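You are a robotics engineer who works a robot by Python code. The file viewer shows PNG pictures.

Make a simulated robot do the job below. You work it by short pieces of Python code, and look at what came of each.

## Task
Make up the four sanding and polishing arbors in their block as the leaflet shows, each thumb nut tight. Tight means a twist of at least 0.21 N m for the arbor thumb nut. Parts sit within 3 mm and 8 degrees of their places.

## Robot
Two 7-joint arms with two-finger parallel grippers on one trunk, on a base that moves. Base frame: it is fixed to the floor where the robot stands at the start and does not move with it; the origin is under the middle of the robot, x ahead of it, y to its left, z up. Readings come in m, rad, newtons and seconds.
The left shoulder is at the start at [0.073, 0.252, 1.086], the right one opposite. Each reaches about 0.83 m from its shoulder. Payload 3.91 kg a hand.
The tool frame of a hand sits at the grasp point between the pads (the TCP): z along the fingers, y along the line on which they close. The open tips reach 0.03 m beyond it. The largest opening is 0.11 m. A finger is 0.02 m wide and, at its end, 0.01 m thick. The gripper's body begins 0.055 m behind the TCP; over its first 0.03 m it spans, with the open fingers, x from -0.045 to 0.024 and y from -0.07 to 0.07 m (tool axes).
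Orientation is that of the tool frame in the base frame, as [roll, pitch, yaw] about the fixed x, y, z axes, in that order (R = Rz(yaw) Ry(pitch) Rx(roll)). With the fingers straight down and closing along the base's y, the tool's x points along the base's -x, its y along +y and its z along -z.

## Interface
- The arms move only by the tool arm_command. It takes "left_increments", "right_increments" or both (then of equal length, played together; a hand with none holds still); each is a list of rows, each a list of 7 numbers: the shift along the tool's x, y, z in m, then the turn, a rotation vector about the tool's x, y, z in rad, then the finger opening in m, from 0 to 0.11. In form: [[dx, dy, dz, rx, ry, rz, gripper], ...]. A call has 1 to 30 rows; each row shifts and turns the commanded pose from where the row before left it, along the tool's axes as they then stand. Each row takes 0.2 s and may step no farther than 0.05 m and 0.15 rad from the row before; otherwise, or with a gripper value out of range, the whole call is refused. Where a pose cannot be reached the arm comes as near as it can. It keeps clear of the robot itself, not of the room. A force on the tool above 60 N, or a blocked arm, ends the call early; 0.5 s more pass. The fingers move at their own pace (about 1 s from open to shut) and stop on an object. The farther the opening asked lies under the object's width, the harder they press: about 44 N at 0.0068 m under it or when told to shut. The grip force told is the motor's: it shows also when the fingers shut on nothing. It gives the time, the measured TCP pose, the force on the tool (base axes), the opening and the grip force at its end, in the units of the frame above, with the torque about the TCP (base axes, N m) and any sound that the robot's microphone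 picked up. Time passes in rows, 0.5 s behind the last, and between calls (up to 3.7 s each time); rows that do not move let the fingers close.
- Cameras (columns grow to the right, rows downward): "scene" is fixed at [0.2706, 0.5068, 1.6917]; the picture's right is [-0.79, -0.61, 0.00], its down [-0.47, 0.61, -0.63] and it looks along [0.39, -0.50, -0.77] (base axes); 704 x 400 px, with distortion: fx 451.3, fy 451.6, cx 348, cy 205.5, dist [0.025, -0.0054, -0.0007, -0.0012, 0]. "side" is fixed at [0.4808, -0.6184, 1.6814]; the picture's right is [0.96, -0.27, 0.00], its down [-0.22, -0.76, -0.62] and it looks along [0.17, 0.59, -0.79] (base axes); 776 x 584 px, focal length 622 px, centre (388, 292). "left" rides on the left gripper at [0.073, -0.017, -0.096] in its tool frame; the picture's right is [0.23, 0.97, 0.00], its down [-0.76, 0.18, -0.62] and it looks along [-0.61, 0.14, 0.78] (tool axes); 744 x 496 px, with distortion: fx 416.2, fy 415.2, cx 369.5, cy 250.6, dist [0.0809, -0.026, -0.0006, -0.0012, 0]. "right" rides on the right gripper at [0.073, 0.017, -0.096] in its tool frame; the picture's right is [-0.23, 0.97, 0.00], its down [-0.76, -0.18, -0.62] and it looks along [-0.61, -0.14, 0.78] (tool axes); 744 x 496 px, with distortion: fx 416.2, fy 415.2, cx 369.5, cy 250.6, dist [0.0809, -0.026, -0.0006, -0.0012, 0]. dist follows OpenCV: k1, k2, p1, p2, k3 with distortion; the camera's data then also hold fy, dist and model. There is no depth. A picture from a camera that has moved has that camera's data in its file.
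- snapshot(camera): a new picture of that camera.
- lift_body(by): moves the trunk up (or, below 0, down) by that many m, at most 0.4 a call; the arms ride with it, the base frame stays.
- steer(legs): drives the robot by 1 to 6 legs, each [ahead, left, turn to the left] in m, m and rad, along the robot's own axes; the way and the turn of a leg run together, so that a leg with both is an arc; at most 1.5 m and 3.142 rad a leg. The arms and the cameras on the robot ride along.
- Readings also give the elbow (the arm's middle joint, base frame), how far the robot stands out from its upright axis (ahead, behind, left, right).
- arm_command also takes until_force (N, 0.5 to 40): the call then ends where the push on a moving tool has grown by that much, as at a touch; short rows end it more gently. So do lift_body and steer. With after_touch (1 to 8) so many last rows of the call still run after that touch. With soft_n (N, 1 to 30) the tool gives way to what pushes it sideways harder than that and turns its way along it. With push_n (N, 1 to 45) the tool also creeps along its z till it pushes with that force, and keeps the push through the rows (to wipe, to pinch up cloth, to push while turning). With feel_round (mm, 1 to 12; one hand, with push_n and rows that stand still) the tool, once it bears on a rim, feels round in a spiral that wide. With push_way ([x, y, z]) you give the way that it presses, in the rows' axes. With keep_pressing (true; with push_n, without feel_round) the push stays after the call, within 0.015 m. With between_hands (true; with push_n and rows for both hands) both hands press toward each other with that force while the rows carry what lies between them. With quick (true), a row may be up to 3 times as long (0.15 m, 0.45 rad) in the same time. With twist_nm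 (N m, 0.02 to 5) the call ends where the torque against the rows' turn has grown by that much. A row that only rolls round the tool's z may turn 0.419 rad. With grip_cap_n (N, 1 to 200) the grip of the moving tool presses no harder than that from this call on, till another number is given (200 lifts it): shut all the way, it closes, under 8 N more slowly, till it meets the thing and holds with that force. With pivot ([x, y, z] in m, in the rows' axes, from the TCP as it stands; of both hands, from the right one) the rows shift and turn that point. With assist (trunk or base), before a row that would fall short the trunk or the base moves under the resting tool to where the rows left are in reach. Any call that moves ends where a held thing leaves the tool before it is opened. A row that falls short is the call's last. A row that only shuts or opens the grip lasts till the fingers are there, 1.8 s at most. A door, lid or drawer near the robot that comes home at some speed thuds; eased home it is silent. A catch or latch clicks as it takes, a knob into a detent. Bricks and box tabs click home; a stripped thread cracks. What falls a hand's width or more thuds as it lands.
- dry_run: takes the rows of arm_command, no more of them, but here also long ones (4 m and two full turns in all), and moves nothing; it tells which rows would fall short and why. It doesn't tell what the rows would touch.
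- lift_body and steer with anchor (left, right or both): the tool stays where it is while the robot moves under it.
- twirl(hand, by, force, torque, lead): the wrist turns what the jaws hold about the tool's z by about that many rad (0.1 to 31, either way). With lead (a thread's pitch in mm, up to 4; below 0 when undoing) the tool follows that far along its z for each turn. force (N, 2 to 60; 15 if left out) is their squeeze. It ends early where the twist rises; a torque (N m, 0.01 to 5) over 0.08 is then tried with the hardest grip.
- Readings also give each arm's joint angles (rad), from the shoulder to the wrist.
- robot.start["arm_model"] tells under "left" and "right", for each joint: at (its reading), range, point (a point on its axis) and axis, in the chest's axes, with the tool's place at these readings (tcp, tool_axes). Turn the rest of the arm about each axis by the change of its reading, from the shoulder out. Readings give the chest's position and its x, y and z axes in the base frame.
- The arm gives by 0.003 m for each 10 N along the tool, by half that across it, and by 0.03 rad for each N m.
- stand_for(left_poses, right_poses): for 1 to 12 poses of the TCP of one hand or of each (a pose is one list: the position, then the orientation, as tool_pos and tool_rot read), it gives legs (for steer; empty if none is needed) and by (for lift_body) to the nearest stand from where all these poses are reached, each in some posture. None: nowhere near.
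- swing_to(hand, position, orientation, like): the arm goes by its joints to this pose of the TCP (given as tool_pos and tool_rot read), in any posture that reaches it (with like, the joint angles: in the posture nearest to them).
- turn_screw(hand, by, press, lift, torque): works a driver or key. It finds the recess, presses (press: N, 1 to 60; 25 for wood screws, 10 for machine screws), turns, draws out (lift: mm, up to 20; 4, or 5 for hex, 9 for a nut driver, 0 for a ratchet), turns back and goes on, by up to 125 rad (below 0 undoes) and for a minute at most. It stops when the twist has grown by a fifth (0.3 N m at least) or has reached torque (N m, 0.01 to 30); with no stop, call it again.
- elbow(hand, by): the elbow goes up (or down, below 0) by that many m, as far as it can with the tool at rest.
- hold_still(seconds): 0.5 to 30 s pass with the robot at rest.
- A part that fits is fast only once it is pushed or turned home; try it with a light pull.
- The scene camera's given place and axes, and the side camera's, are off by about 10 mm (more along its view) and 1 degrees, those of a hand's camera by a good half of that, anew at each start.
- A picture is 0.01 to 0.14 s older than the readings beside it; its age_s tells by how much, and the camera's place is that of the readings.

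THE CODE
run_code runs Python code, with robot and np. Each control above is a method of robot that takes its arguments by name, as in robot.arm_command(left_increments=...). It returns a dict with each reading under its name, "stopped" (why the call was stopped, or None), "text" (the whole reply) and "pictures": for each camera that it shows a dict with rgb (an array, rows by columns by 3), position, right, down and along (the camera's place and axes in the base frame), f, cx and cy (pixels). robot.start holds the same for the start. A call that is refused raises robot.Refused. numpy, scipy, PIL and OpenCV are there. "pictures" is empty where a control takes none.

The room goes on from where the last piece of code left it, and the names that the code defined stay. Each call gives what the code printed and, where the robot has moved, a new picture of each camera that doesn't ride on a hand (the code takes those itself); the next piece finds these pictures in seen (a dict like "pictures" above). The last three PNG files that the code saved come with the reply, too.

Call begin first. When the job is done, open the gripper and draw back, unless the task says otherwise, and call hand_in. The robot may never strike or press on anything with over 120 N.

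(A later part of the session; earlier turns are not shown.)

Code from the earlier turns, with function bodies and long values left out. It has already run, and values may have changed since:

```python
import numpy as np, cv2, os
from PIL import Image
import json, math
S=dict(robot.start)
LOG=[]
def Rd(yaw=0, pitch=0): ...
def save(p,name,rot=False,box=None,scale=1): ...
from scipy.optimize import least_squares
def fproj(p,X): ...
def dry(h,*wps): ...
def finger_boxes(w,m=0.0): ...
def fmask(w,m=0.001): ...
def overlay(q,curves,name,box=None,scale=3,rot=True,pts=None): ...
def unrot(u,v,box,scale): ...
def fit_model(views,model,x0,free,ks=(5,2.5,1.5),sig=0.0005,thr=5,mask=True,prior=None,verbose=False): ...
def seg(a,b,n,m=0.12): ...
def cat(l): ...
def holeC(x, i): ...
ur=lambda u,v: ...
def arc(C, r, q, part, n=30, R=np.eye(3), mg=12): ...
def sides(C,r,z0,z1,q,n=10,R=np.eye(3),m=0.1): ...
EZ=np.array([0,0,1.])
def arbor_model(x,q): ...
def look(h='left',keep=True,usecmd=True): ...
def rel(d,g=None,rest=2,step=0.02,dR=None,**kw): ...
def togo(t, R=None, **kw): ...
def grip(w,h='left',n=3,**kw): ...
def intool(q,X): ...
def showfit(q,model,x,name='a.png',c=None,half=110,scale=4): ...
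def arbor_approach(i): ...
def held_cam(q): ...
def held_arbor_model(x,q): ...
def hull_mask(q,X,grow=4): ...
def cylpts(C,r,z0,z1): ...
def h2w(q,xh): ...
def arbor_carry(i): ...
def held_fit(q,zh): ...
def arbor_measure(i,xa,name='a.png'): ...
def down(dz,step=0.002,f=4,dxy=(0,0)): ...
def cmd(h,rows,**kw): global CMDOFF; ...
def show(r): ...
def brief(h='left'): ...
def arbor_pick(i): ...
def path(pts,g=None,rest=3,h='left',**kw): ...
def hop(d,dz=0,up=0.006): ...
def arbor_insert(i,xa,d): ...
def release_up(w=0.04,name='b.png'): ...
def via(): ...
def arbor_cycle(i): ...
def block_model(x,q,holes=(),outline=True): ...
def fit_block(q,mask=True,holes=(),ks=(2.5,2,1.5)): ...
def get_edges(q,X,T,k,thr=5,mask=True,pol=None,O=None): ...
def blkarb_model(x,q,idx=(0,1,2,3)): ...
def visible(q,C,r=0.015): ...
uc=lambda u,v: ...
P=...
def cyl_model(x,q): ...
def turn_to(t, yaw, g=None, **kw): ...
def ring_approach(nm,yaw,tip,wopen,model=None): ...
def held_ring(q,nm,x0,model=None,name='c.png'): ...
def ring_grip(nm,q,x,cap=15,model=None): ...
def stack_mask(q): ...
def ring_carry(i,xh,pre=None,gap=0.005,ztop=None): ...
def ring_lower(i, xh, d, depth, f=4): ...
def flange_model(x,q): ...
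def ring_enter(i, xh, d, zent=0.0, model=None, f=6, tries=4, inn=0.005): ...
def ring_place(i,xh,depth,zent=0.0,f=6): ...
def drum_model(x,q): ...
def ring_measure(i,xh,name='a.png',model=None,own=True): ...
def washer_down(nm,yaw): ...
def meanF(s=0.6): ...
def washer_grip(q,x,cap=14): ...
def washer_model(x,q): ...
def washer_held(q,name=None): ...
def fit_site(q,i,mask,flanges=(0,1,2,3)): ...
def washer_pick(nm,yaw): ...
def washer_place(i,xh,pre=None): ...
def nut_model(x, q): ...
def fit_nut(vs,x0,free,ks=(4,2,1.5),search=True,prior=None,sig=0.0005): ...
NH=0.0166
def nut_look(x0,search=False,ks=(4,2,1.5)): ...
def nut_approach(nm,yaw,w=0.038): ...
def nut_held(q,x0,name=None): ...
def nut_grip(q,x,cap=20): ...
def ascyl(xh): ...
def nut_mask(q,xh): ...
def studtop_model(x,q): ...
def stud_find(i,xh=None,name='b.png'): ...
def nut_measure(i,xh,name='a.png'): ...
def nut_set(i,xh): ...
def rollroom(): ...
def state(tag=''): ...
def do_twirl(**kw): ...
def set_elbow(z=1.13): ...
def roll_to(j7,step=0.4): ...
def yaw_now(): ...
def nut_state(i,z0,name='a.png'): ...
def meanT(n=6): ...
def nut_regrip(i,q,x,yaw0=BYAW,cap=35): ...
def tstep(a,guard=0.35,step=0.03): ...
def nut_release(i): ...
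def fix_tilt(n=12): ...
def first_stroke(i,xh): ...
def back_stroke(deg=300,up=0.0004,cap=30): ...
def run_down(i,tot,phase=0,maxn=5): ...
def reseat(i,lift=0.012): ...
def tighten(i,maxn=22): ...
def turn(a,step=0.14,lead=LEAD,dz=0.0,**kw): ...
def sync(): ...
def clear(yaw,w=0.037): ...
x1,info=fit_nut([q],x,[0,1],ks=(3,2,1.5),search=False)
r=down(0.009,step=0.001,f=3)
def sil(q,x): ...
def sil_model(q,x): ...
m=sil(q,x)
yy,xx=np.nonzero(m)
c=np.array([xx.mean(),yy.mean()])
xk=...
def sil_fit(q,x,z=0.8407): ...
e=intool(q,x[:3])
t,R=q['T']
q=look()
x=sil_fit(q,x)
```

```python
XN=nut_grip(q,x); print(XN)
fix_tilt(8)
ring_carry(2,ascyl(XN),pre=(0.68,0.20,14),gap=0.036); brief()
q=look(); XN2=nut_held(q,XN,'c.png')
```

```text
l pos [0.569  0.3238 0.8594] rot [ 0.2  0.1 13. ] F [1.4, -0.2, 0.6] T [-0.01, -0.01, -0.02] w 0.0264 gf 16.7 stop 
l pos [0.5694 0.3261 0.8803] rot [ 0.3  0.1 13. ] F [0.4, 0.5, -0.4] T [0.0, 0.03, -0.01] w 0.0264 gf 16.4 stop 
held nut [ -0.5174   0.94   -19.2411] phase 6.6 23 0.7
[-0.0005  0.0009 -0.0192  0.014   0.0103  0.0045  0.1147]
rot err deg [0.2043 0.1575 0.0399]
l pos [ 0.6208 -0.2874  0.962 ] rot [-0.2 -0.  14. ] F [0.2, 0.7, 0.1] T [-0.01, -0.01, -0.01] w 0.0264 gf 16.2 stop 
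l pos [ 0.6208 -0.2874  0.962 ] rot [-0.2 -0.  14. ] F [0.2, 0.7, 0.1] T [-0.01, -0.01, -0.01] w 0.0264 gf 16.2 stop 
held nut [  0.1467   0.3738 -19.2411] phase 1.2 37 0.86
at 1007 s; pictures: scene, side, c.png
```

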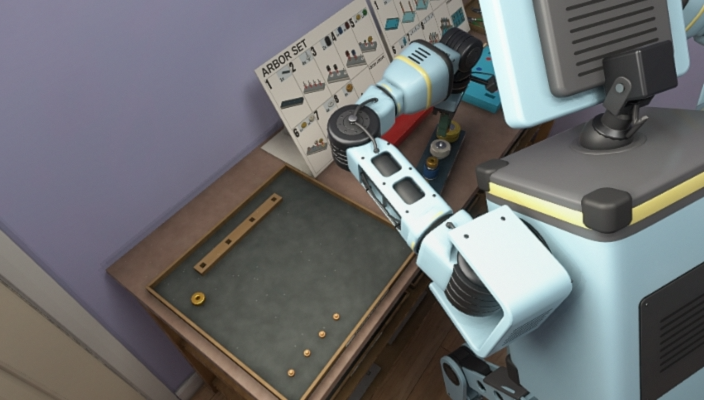

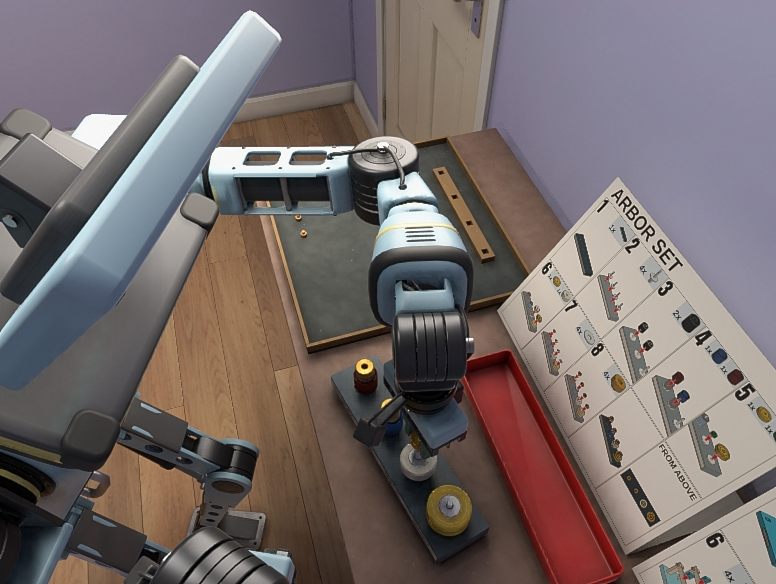

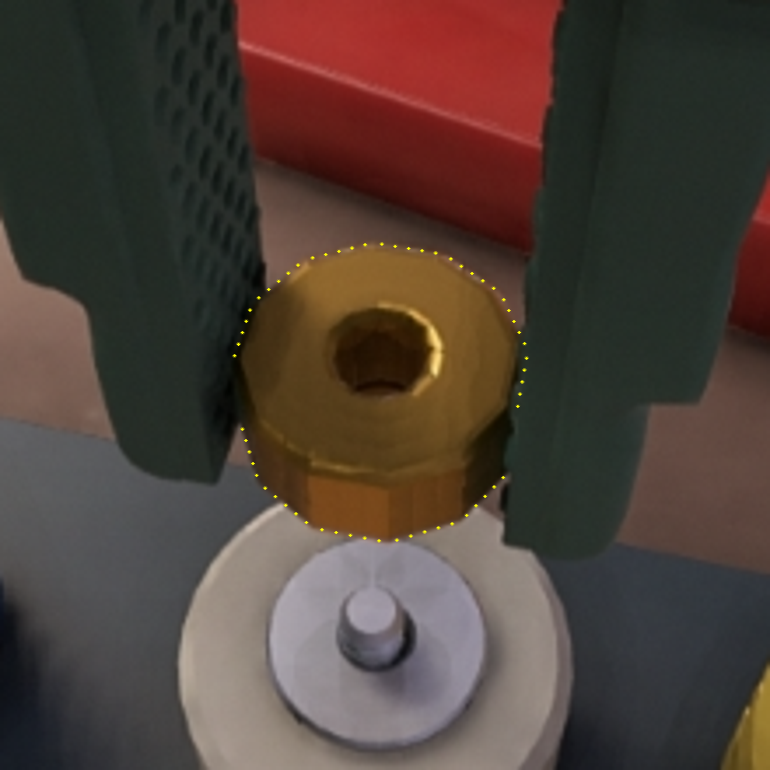

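```python
XN=XN2
stud_find(2,XN); d=nut_set(2,XN); state('set')
```

```text
blk d [-0.21 -0.35 -0.29] 82 0.84 stud off [-0.2674  0.2716  0.    ] 31 0.87
blk d [-0.2  -0.41 -0.35] 14.36 82 0.84 | studtop-nutbottom [ -0.89   0.62 -36.68]
blk d [-0.79 -0.25 -0.33] 14.24 67 0.78 | studtop-nutbottom [-0.67 -0.29 -3.64]
blk d [-0.78 -0.62 -1.  ] 14.29 68 0.76 | studtop-nutbottom [-0.45 -0.52 -4.52]
blk d [-1.11 -0.64 -0.4 ] 14.28 65 0.8 | studtop-nutbottom [-0.71 -0.39 -3.76]
blk d [-0.98 -0.1  -0.34] 14.27 68 0.76 | studtop-nutbottom [-0.13  0.41 -3.7 ]
l pos [ 0.6186 -0.2847  0.922 ] rot [-0.1 -0.  14. ] F [-0.7, -0.5, -0.6] T [0.05, -0.01, 0.0] w 0.0264 gf 17.1 stop stopped in row 19 (left hand): the force on the tool changed by as much as 
blk d [-1.12 -0.25 -0.25] 14.29 64 0.78 | studtop-nutbottom [ 0.26 -0.25  2.9 ]
set z 0.922 cmdz 0.922 yaw 14.0 F [-0.4, -0.2, 0.3] T [0.02, -0.01, 0.04] j7 2.049 w 0.0264
at 1017 s; pictures: scene, side, b.png, a.png
```

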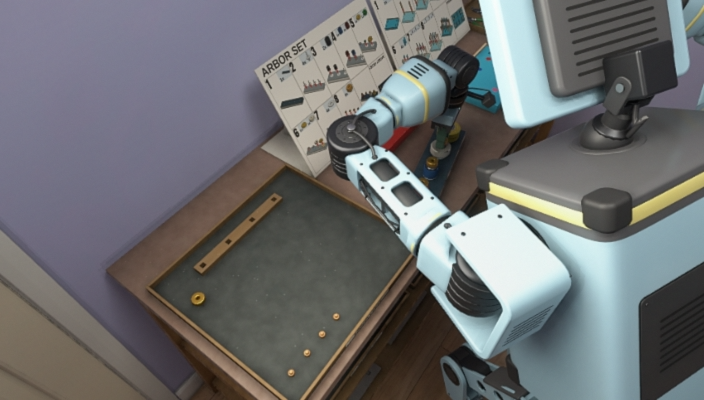

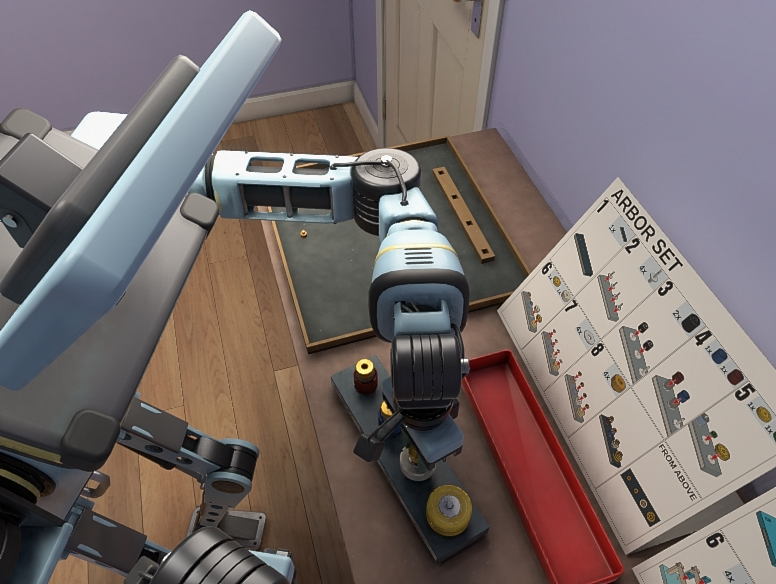

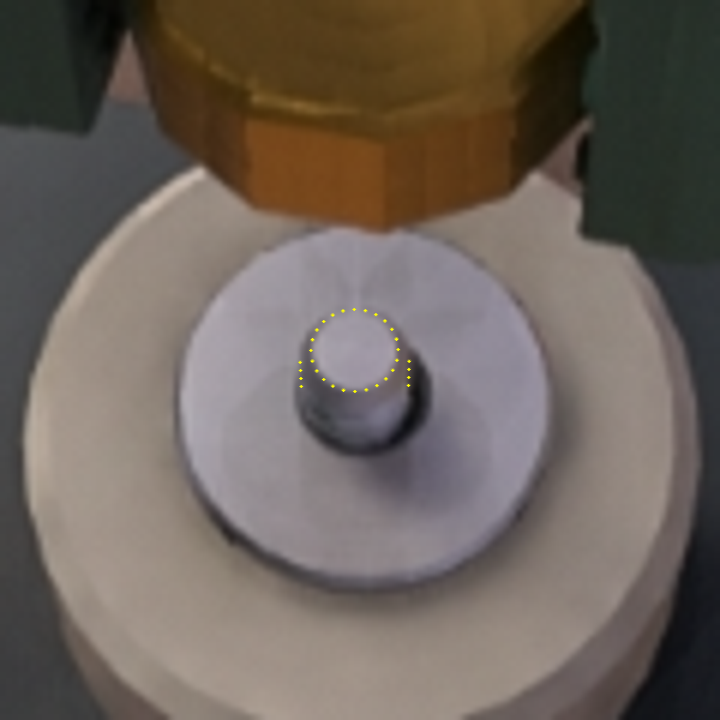

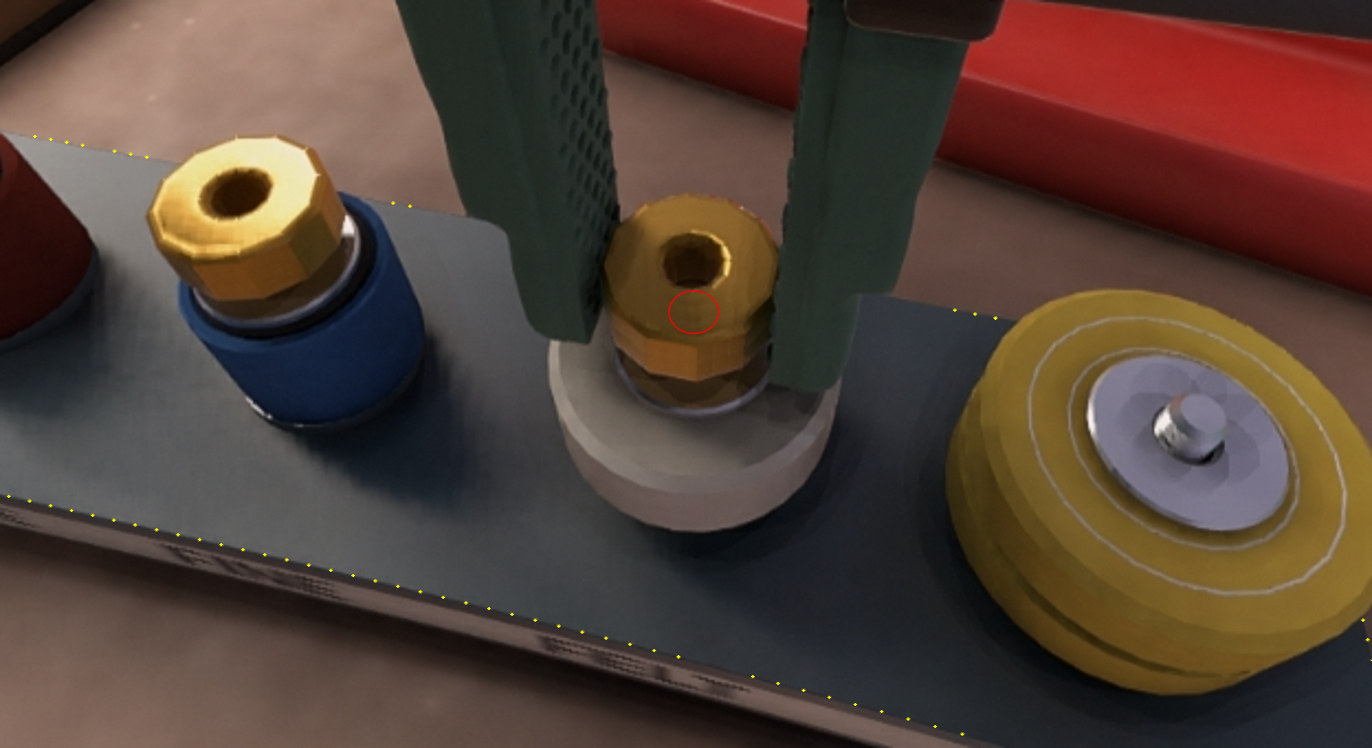

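```python
print(S['left_elbow'],S['left_joint angles'])
TOT=first_stroke(2,XN); print(TOT, S['left_elbow'])
```

```text
[0.662, 0.0192, 1.0822] [2.096, 0.201, -1.475, 1.587, 1.559, -1.663, 2.049]
press z 0.922 cmdz 0.9208 yaw 14.0 F [-0.9, 0.0, 2.4] T [0.04, 0.05, 0.02] j7 2.049 w 0.0264
fwd  z 0.9217 cmdz 0.9204 yaw -76.6 F [0.4, 0.2, 3.4] T [0.03, 0.0, 0.03] j7 0.469 w 0.0264
fwd  z 0.9222 cmdz 0.92 yaw -167.2 F [2.3, 1.1, 3.8] T [0.06, -0.08, 0.0] j7 -1.114 w 0.0264
fwd  z 0.9219 cmdz 0.9196 yaw 102.1 F [0.8, 0.0, 0.5] T [0.02, -0.01, -0.01] j7 -2.697 w 0.0264
pull z 0.9227 cmdz 0.9225 yaw 102.2 F [-0.3, 0.5, -1.4] T [-0.01, 0.05, 0.0] j7 -2.697 w 0.0264
back down z 0.9203 cmdz 0.9196 yaw 102.2 F [0.4, -0.1, 0.5] T [-0.02, 0.03, 0.05] j7 -2.697 w 0.0264
4.7490000000000006 [0.6616, 0.0185, 1.086]
at 1032 s; pictures: scene, side, a.png
```

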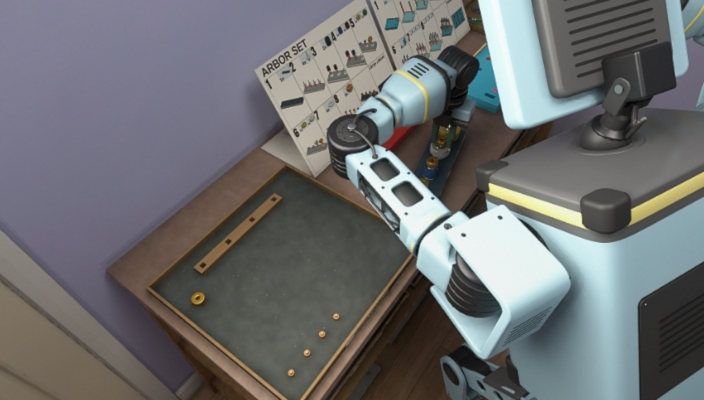

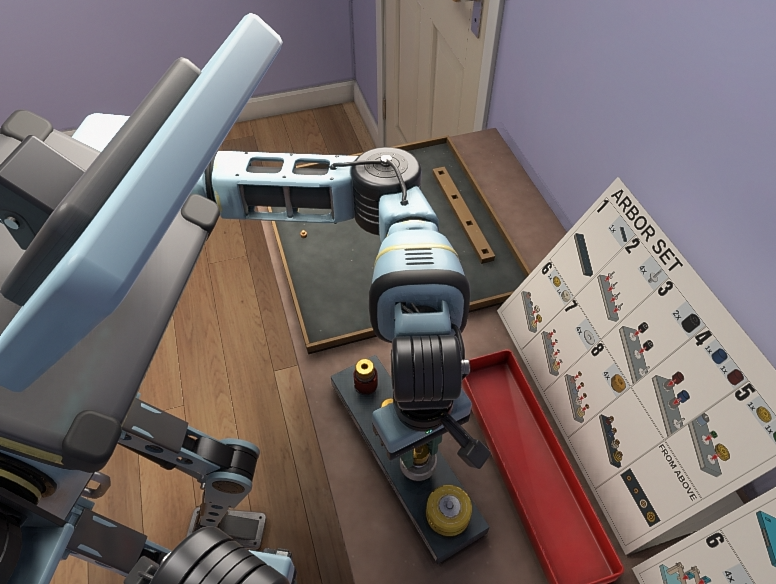

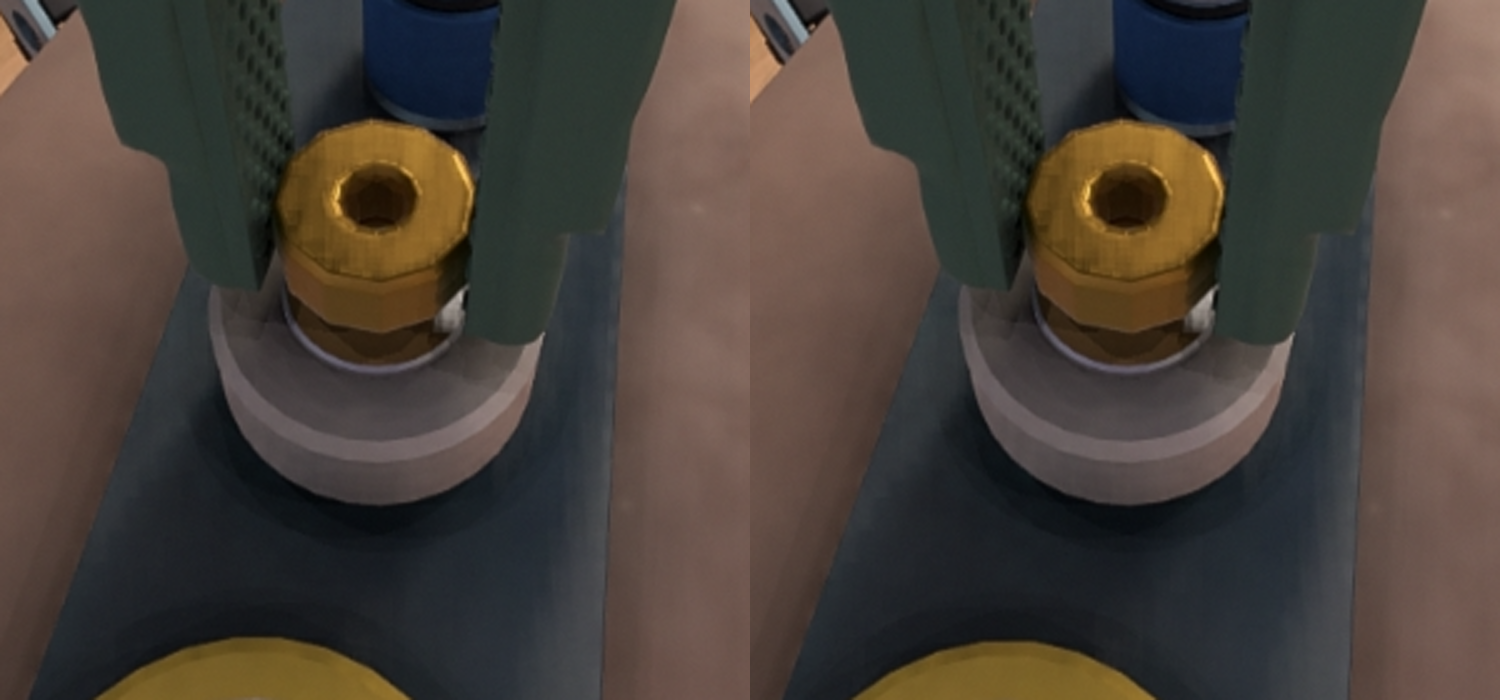

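```python
TOT,hit=run_down(2,TOT,phase=1); print(TOT,hit); state()
q=look(); save(q,'a.png',rot=True,box=(160,0,584,320),scale=2.5)
```

```text
regrip z 0.921 cmdz 0.92 yaw 43.1 F [-0.3, -0.1, 0.3] T [-0.04, -0.03, 0.02] j7 2.555 w 0.0264
   tot 6.04 T [0.0, 0.02, 0.02] F [0.7, 0.1, 0.3] 
   tot 7.33 T [0.0, 0.01, -0.02] F [0.2, 0.2, 0.9] 
   tot 8.62 T [0.17, 0.06, 0.05] F [-1.2, 2.7, 1.3] 
   tot 9.90 T [0.02, 0.01, 0.02] F [-0.5, 0.3, 0.3] 
regrip z 0.9224 cmdz 0.919 yaw 47.9 F [-0.6, -0.2, -0.5] T [0.01, 0.03, 0.01] j7 2.641 w 0.0266
   tot 11.22 T [0.01, 0.02, 0.08] F [0.6, 1.3, 0.2] 
   tot 12.53 T [0.03, 0.0, 0.04] F [-0.2, 1.7, 0.0] 
   tot 13.83 T [0.12, -0.15, 0.04] F [1.2, 1.7, 0.6] 
   tot 15.14 T [0.08, -0.09, 0.02] F [0.0, -0.1, 0.0] 
regrip z 0.9225 cmdz 0.918 yaw 47.6 F [-0.1, -0.2, 2.6] T [0.03, 0.04, 0.0] j7 2.641 w 0.0262
   tot 16.45 T [0.0, -0.03, 0.04] F [0.0, 0.2, -0.7] 
   tot 17.76 T [0.04, -0.07, 0.02] F [1.2, 1.6, 0.2] 
   tot 19.07 T [0.08, -0.07, 0.04] F [1.4, 0.6, -0.2] 
   tot 20.38 T [0.05, 0.03, 0.01] F [-0.2, -0.6, 0.0] 
regrip z 0.9216 cmdz 0.9169 yaw 47.8 F [-0.1, -0.1, 0.2] T [0.03, 0.02, -0.03] j7 2.642 w 0.0265
   tot 21.69 T [-0.01, 0.07, 0.05] F [-0.2, 0.3, 0.1] 
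   tot 23.01 T [-0.03, 0.03, 0.03] F [0.5, 0.1, -0.1] 
   tot 24.31 T [0.09, -0.05, 0.04] F [1.1, 1.4, -3.2] 
   tot 25.33 T [-0.01, -0.03, 0.02] F [0.3, -0.5, 0.2] stopped in row 10 (left hand): the torque grew by the amount
25.334 True
 z 0.9215 cmdz 0.9217 yaw 123.7 F [-0.2, -0.3, 0.8] T [0.0, 0.04, 0.02] j7 -2.316 w 0.0265
at 1105 s; pictures: scene, side, a.png
```

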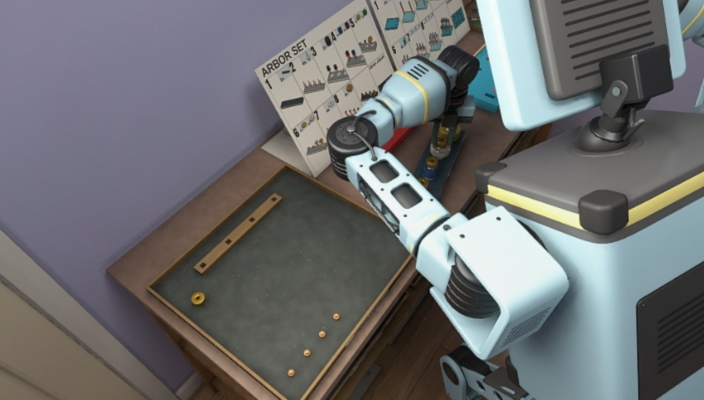

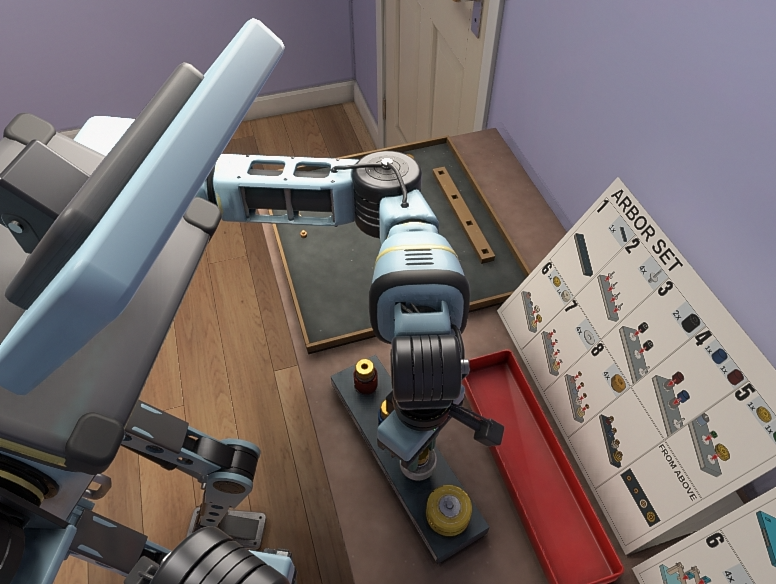

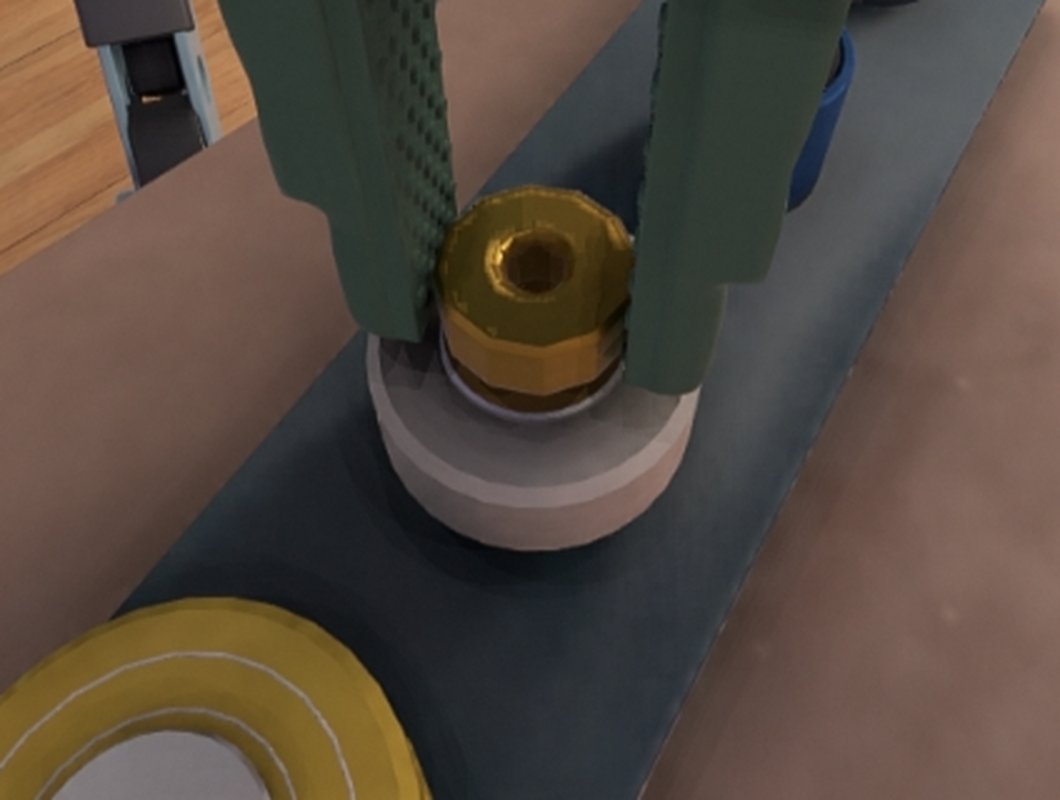

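```python
q,x=reseat(2); meanT(3); q,x,xb=tighten(2); print([l for l in LOG[-40:] if 'sound' in l.lower() or 'crack' in l.lower()][-2:])
```

```text
elbow [0.6586, 0.0189, 1.1282] [2.279, 0.199, -1.63, 1.578, 1.73, -1.546, 2.042]
l pos [ 0.6208 -0.2848  0.9338] rot [ 0.2  0.  14.4] F [0.0, -0.6, 0.2] T [0.0, -0.04, -0.03] w 0.0401 gf 0.0 stop 
blk d [-0.52 -0.75 -0.17] 14.3 65 0.77 | nut - hole [-0.34  0.63 52.42] phase 6.4 53 0.87 in tool [ 1.21  0.06 36.72]
blk d [-0.65 -0.9  -0.33] 14.15 79 0.87 | nut - hole [-0.51  0.87 53.17] phase 6.8 53 0.91 in tool [-1.06  0.32 19.62]
blk d [-0.62 -1.05 -0.11] 14.17 79 0.91 | nut - hole [-0.49  0.86 53.09] phase 6.8 54 0.93 in tool [ 0.34  0.67 19.29]
l pos [ 0.6193 -0.2862  0.9173] rot [0.1 0.1 6.2] F [-0.2, 1.2, 0.4] T [-0.05, 0.02, -0.03] w 0.0266 gf 34.4 stop 
  Tz [0.   0.01 0.02] mean T [-0.007 -0.003  0.01 ] F [ 0.3 -0.1 -0.3] j7 1.909 w 0.0266 33.9
  j7 1.717 Tz [0.17, 0.12, 0.09] 0.127 F [-0.7, 0.9, -0.5] w 0.0266 
  j7 1.517 Tz [0.18, 0.1, 0.1] 0.127 F [-0.6, 0.8, -0.5] w 0.0266 
  j7 1.323 Tz [0.23, 0.16, 0.14] 0.177 F [-0.2, -0.2, -1.0] w 0.0266 
  j7 1.119 Tz [0.29, 0.17, 0.16] 0.207 F [-0.8, 0.8, 0.0] w 0.0266 
  j7 0.925 Tz [0.27, 0.18, 0.17] 0.207 F [-1.1, 0.4, -0.6] w 0.0267 
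  j7 0.728 Tz [0.27, 0.2, 0.16] 0.21 F [1.5, 0.9, 2.0] w 0.0267 
  j7 0.524 Tz [0.36, 0.25, 0.24] 0.283 F [0.1, -0.3, -1.4] w 0.0267 
  j7 0.318 Tz [0.4, 0.27, 0.18] 0.283 F [-2.4, 2.5, -0.4] w 0.0266 
blk d [-0.66 -0.51  0.02] 14.16 34 1.0 | nut - hole [ 0.09  1.04 53.56] phase 10.2 37 0.97 in tool [ 0.82  0.21 18.56]
[]
at 1148 s; pictures: scene, side, a.png
```

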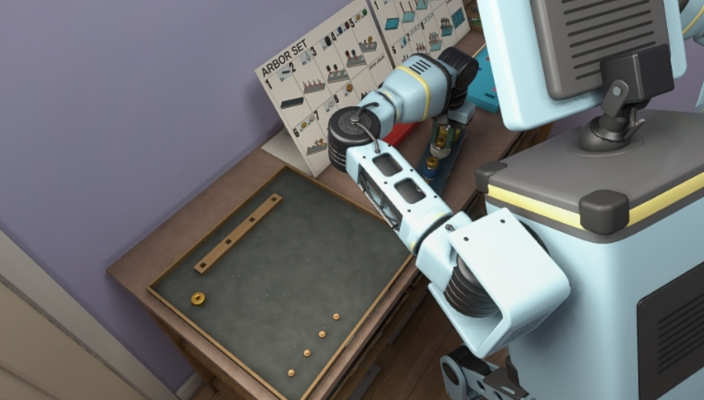

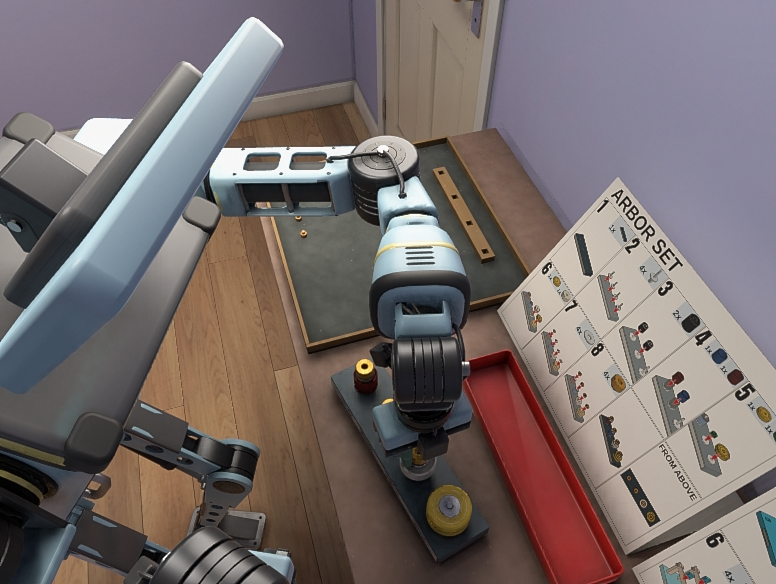

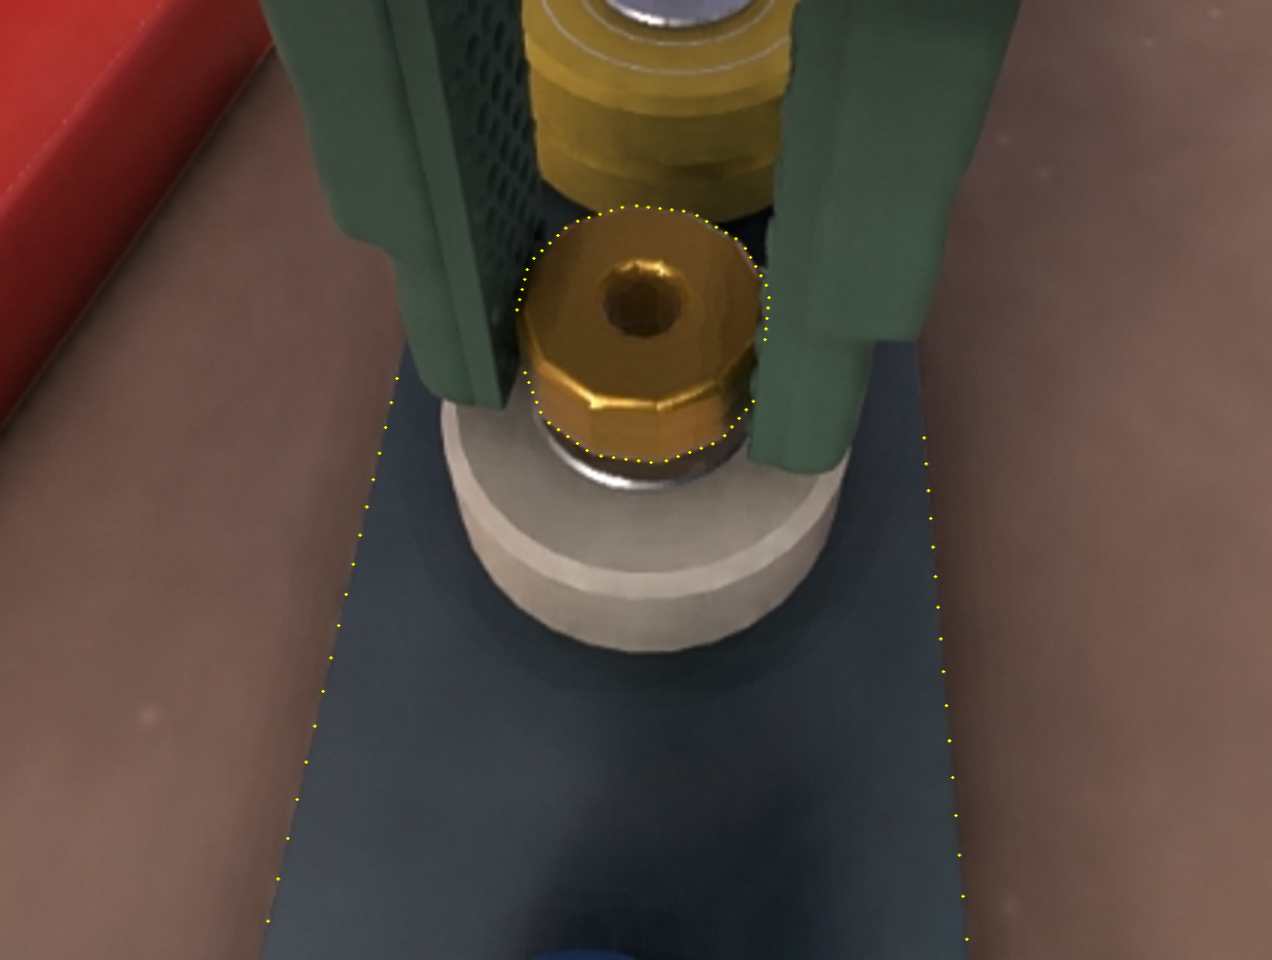

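```python
grip(0.040,n=4); sync(); nut_release(2); print([l for l in LOG[-60:] if 'sound' in l.lower() or 'crack' in l.lower()][-2:]); print(LOG[-1])
```

```text
blk d [-0.58 -0.86 -1.07] 14.36 72 0.83 | nut - hole [-0.13  0.68 51.67] phase 14.8 59 0.88 in tool [ 0.25  0.77 54.04]
[2.302, 0.197, -1.573, 1.546, 1.768, -1.607, 2.026]
[]
time_s: 1154.3
left_tool_pos: [0.6194, -0.2851, 0.9842]
left_tool_rot: [-3.138, -0.004, -2.891]
left_wrist_force: [-0.5, -0.8, 0.2]
left_torque: [0.03, 0.0, -0.03]
left_grip_width: 0.0408
left_finger_force: 0.0
left_joint angles: [2.302, 0.197, -1.573, 1.546, 1.768, -1.607, 2.026]
left_elbow: [0.6577, 0.0209, 1.1557]
right_tool_pos: [0.4076, -0.4909, 1.0489]
right_tool_rot: [3.138, -0.001, 2.717]
right_wrist_force: [0.4, -0.2, 0.6]
right_torque: [0.01, 0.01, 0.04]
right_grip_width: 0.1101
right_finger_force: 0.1
right_joint angles: [2.45, 1.117, -1.456, 2.203, -1.18, 1.813, -1.991]
right_elbow: [0.166, -0.6646, 1.1525]
left joints allow a turn about the tool's z of: [5.061, -1.396]
trunk travel left (down, up): [-0.35, 0.164]
robot x, y, heading: [0.174, -0.08, -0.42]
stands out: [0.546, 0.305, 0.345, 0.605]
chest position: [0.2237, -0.1025, 1.1003]
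chest axes: [[0.7872, -0.3513, -0.5068], [0.4075, 0.9132, 0.0001], [0.4628, -0.2066, 0.862]]
at 1154 s; pictures: scene, side, b.png
```

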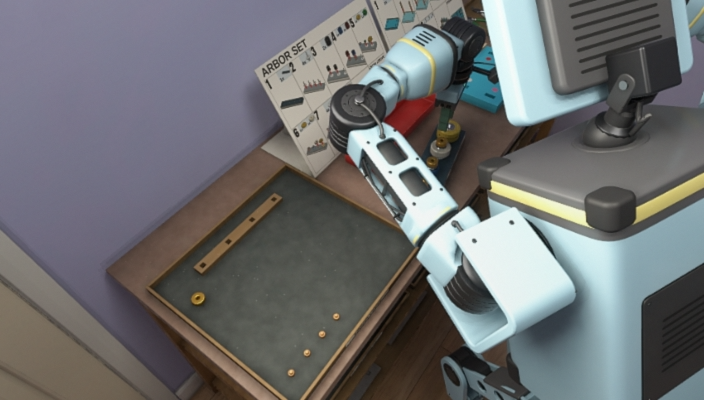

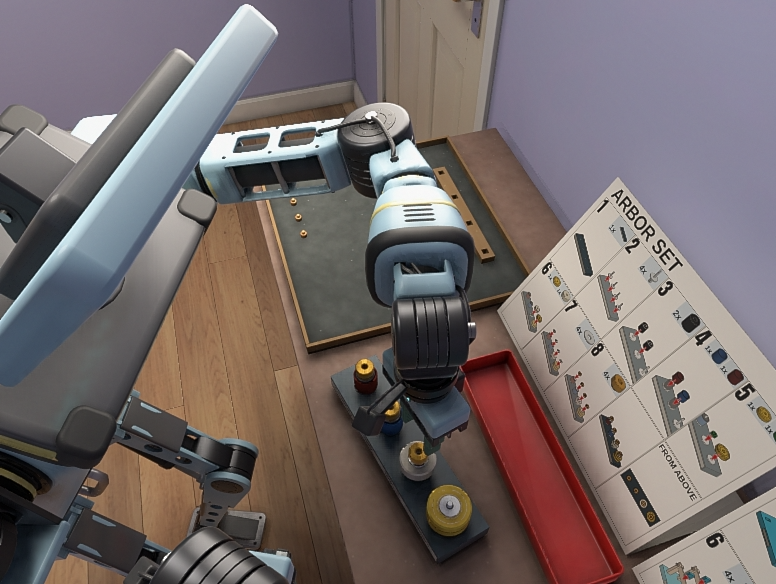

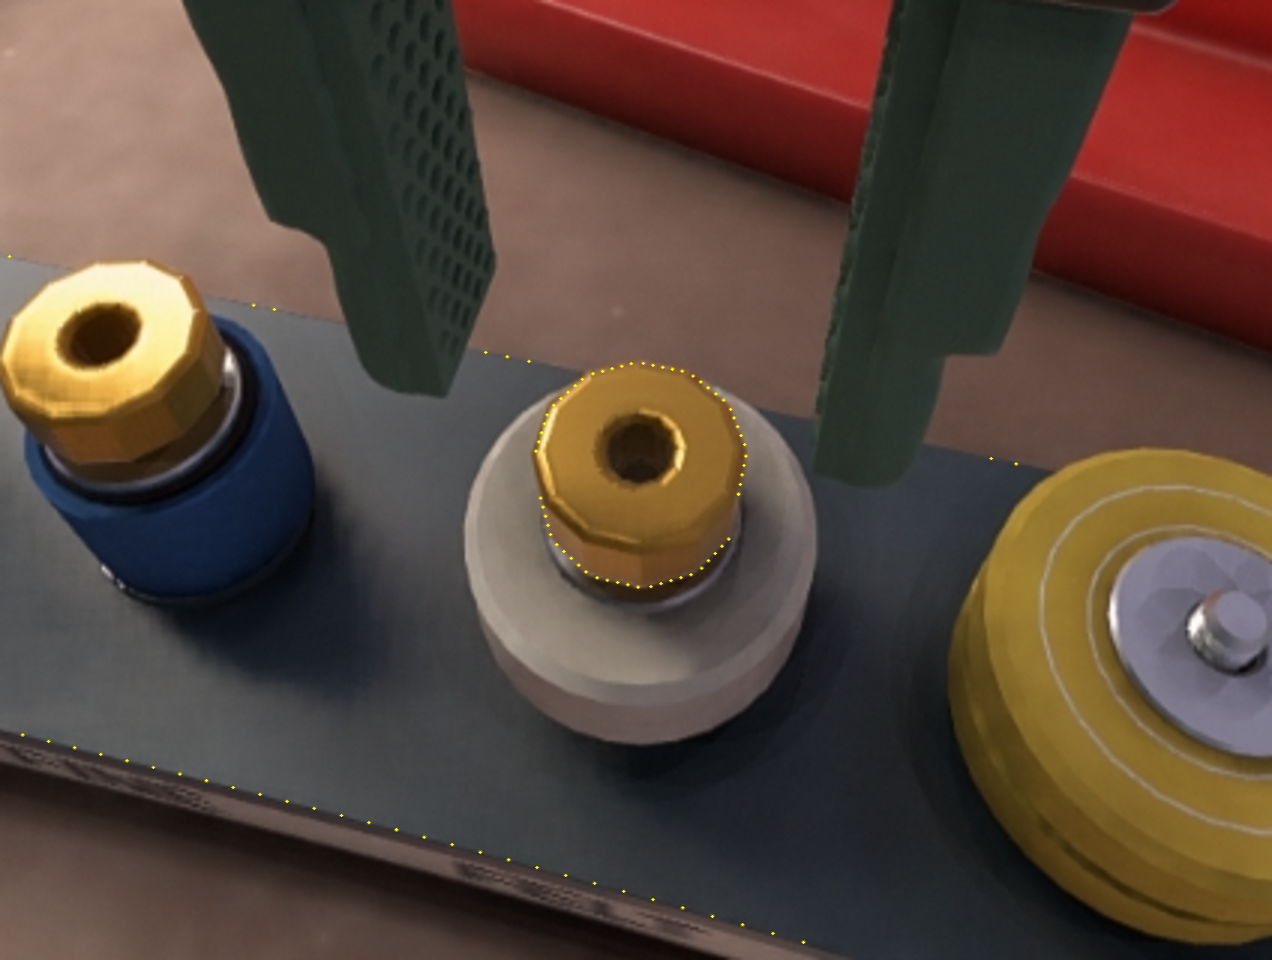

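```python
via(); fix_tilt(5)
x0=P['n2']; print(x0)
for yaw in (3,33,63,93):
    print(yaw,dry('left',([x0[0],x0[1],0.96],Rd(yaw)),([x0[0],x0[1],0.859],Rd(yaw)))[:200])
turn_to([0.72,0.22,0.98],33)
turn_to([x0[0],x0[1],0.96],63,g=0.038); grip(0.038,n=2)
q=look(); save(q,'a.png',rot=True,box=(0,0,744,496),scale=1.6); brief(); print(S['left_joint angles'],S['left_elbow'])
```

```text
rot err deg [-0.2702  0.0958  0.0168]
[0.8006 0.3637 0.8404 0.014  0.0103 0.0045 0.0544]
3 every row is in reach
33 every row is in reach
63 every row is in reach
93 every row is in reach
l pos [0.7978 0.3641 0.9634] rot [-0.1 -0.3 63.1] F [-0.1, 0.3, -0.3] T [0.02, 0.0, -0.02] w 0.0377 gf 0.0 stop 
[2.199, 1.592, -1.468, 1.445, 1.541, -1.763, 1.372] [0.499, 0.4171, 1.0923]
at 1160 s; pictures: scene, side, a.png
```

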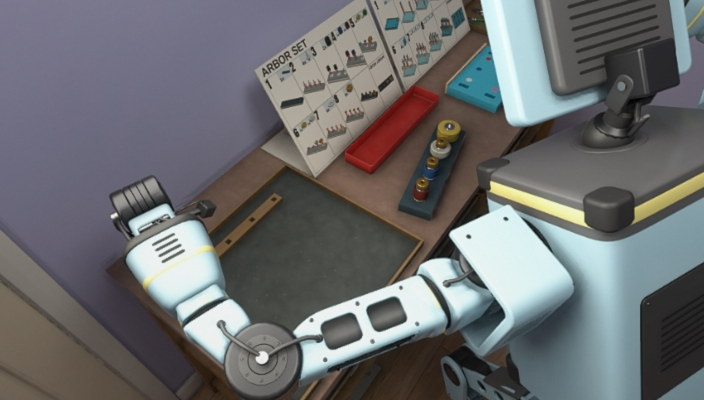

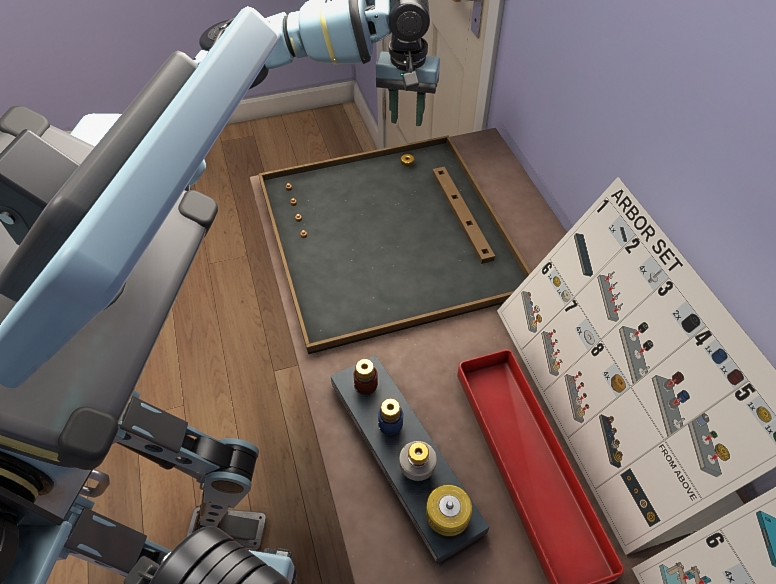

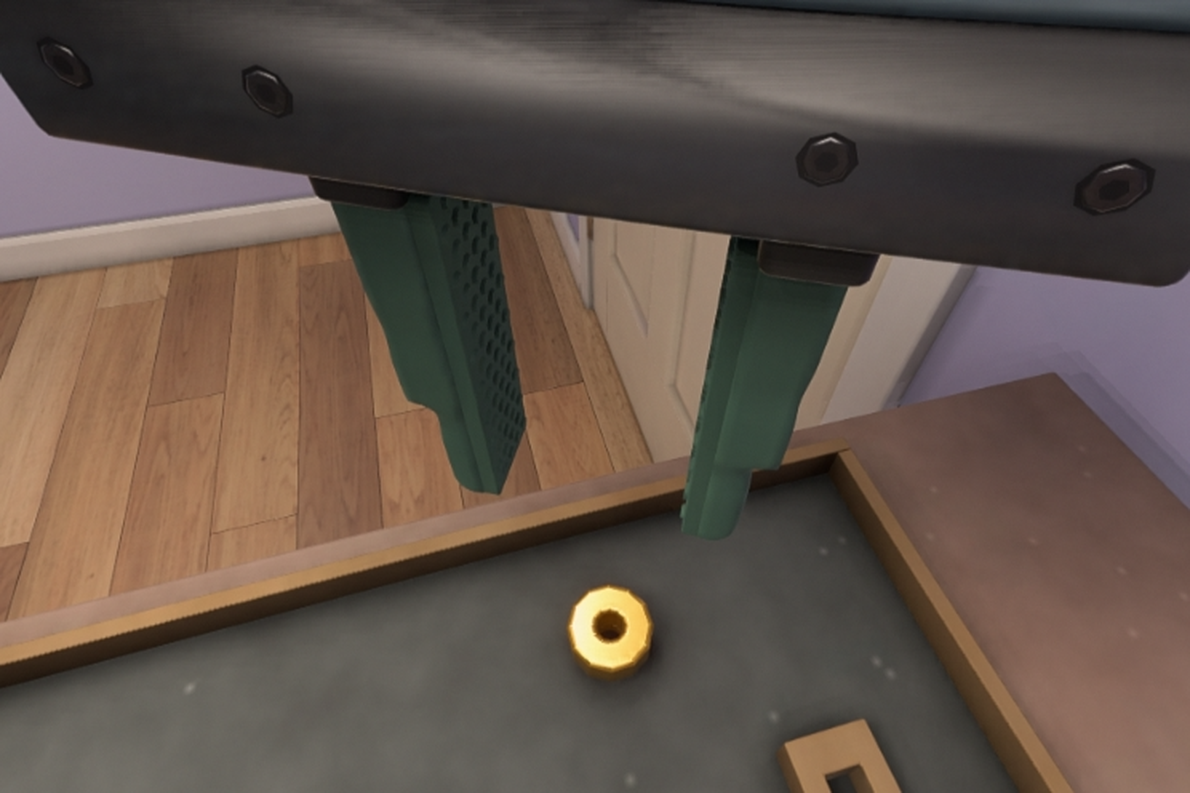

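```python
togo([x0[0],x0[1],0.89],rest=3,quiet=True); brief()
q,x,d=nut_look(x0,True); showfit(q,nut_model,x,'b.png',half=110,scale=3.5)
xs=sil_fit(q,x,0.8404); showfit(q,nut_model,xs,'c.png',half=110,scale=3.5)
```

```text
l pos [0.7997 0.3648 0.8898] rot [-0.1 -0.3 63.1] F [-0.4, -0.7, 0.2] T [-0.01, -0.01, 0.02] w 0.0377 gf 0.2 stop 
nut [801.6813 363.754  837.4146] phase 2.5 rel [  1.5565  -0.4258 -52.6421] 39 0.97
[801.3419 363.5475 840.4   ] in tool [ 0.1363 -1.1787 49.6615] area 3790 4302
at 1162 s; pictures: scene, side, b.png, c.png
```

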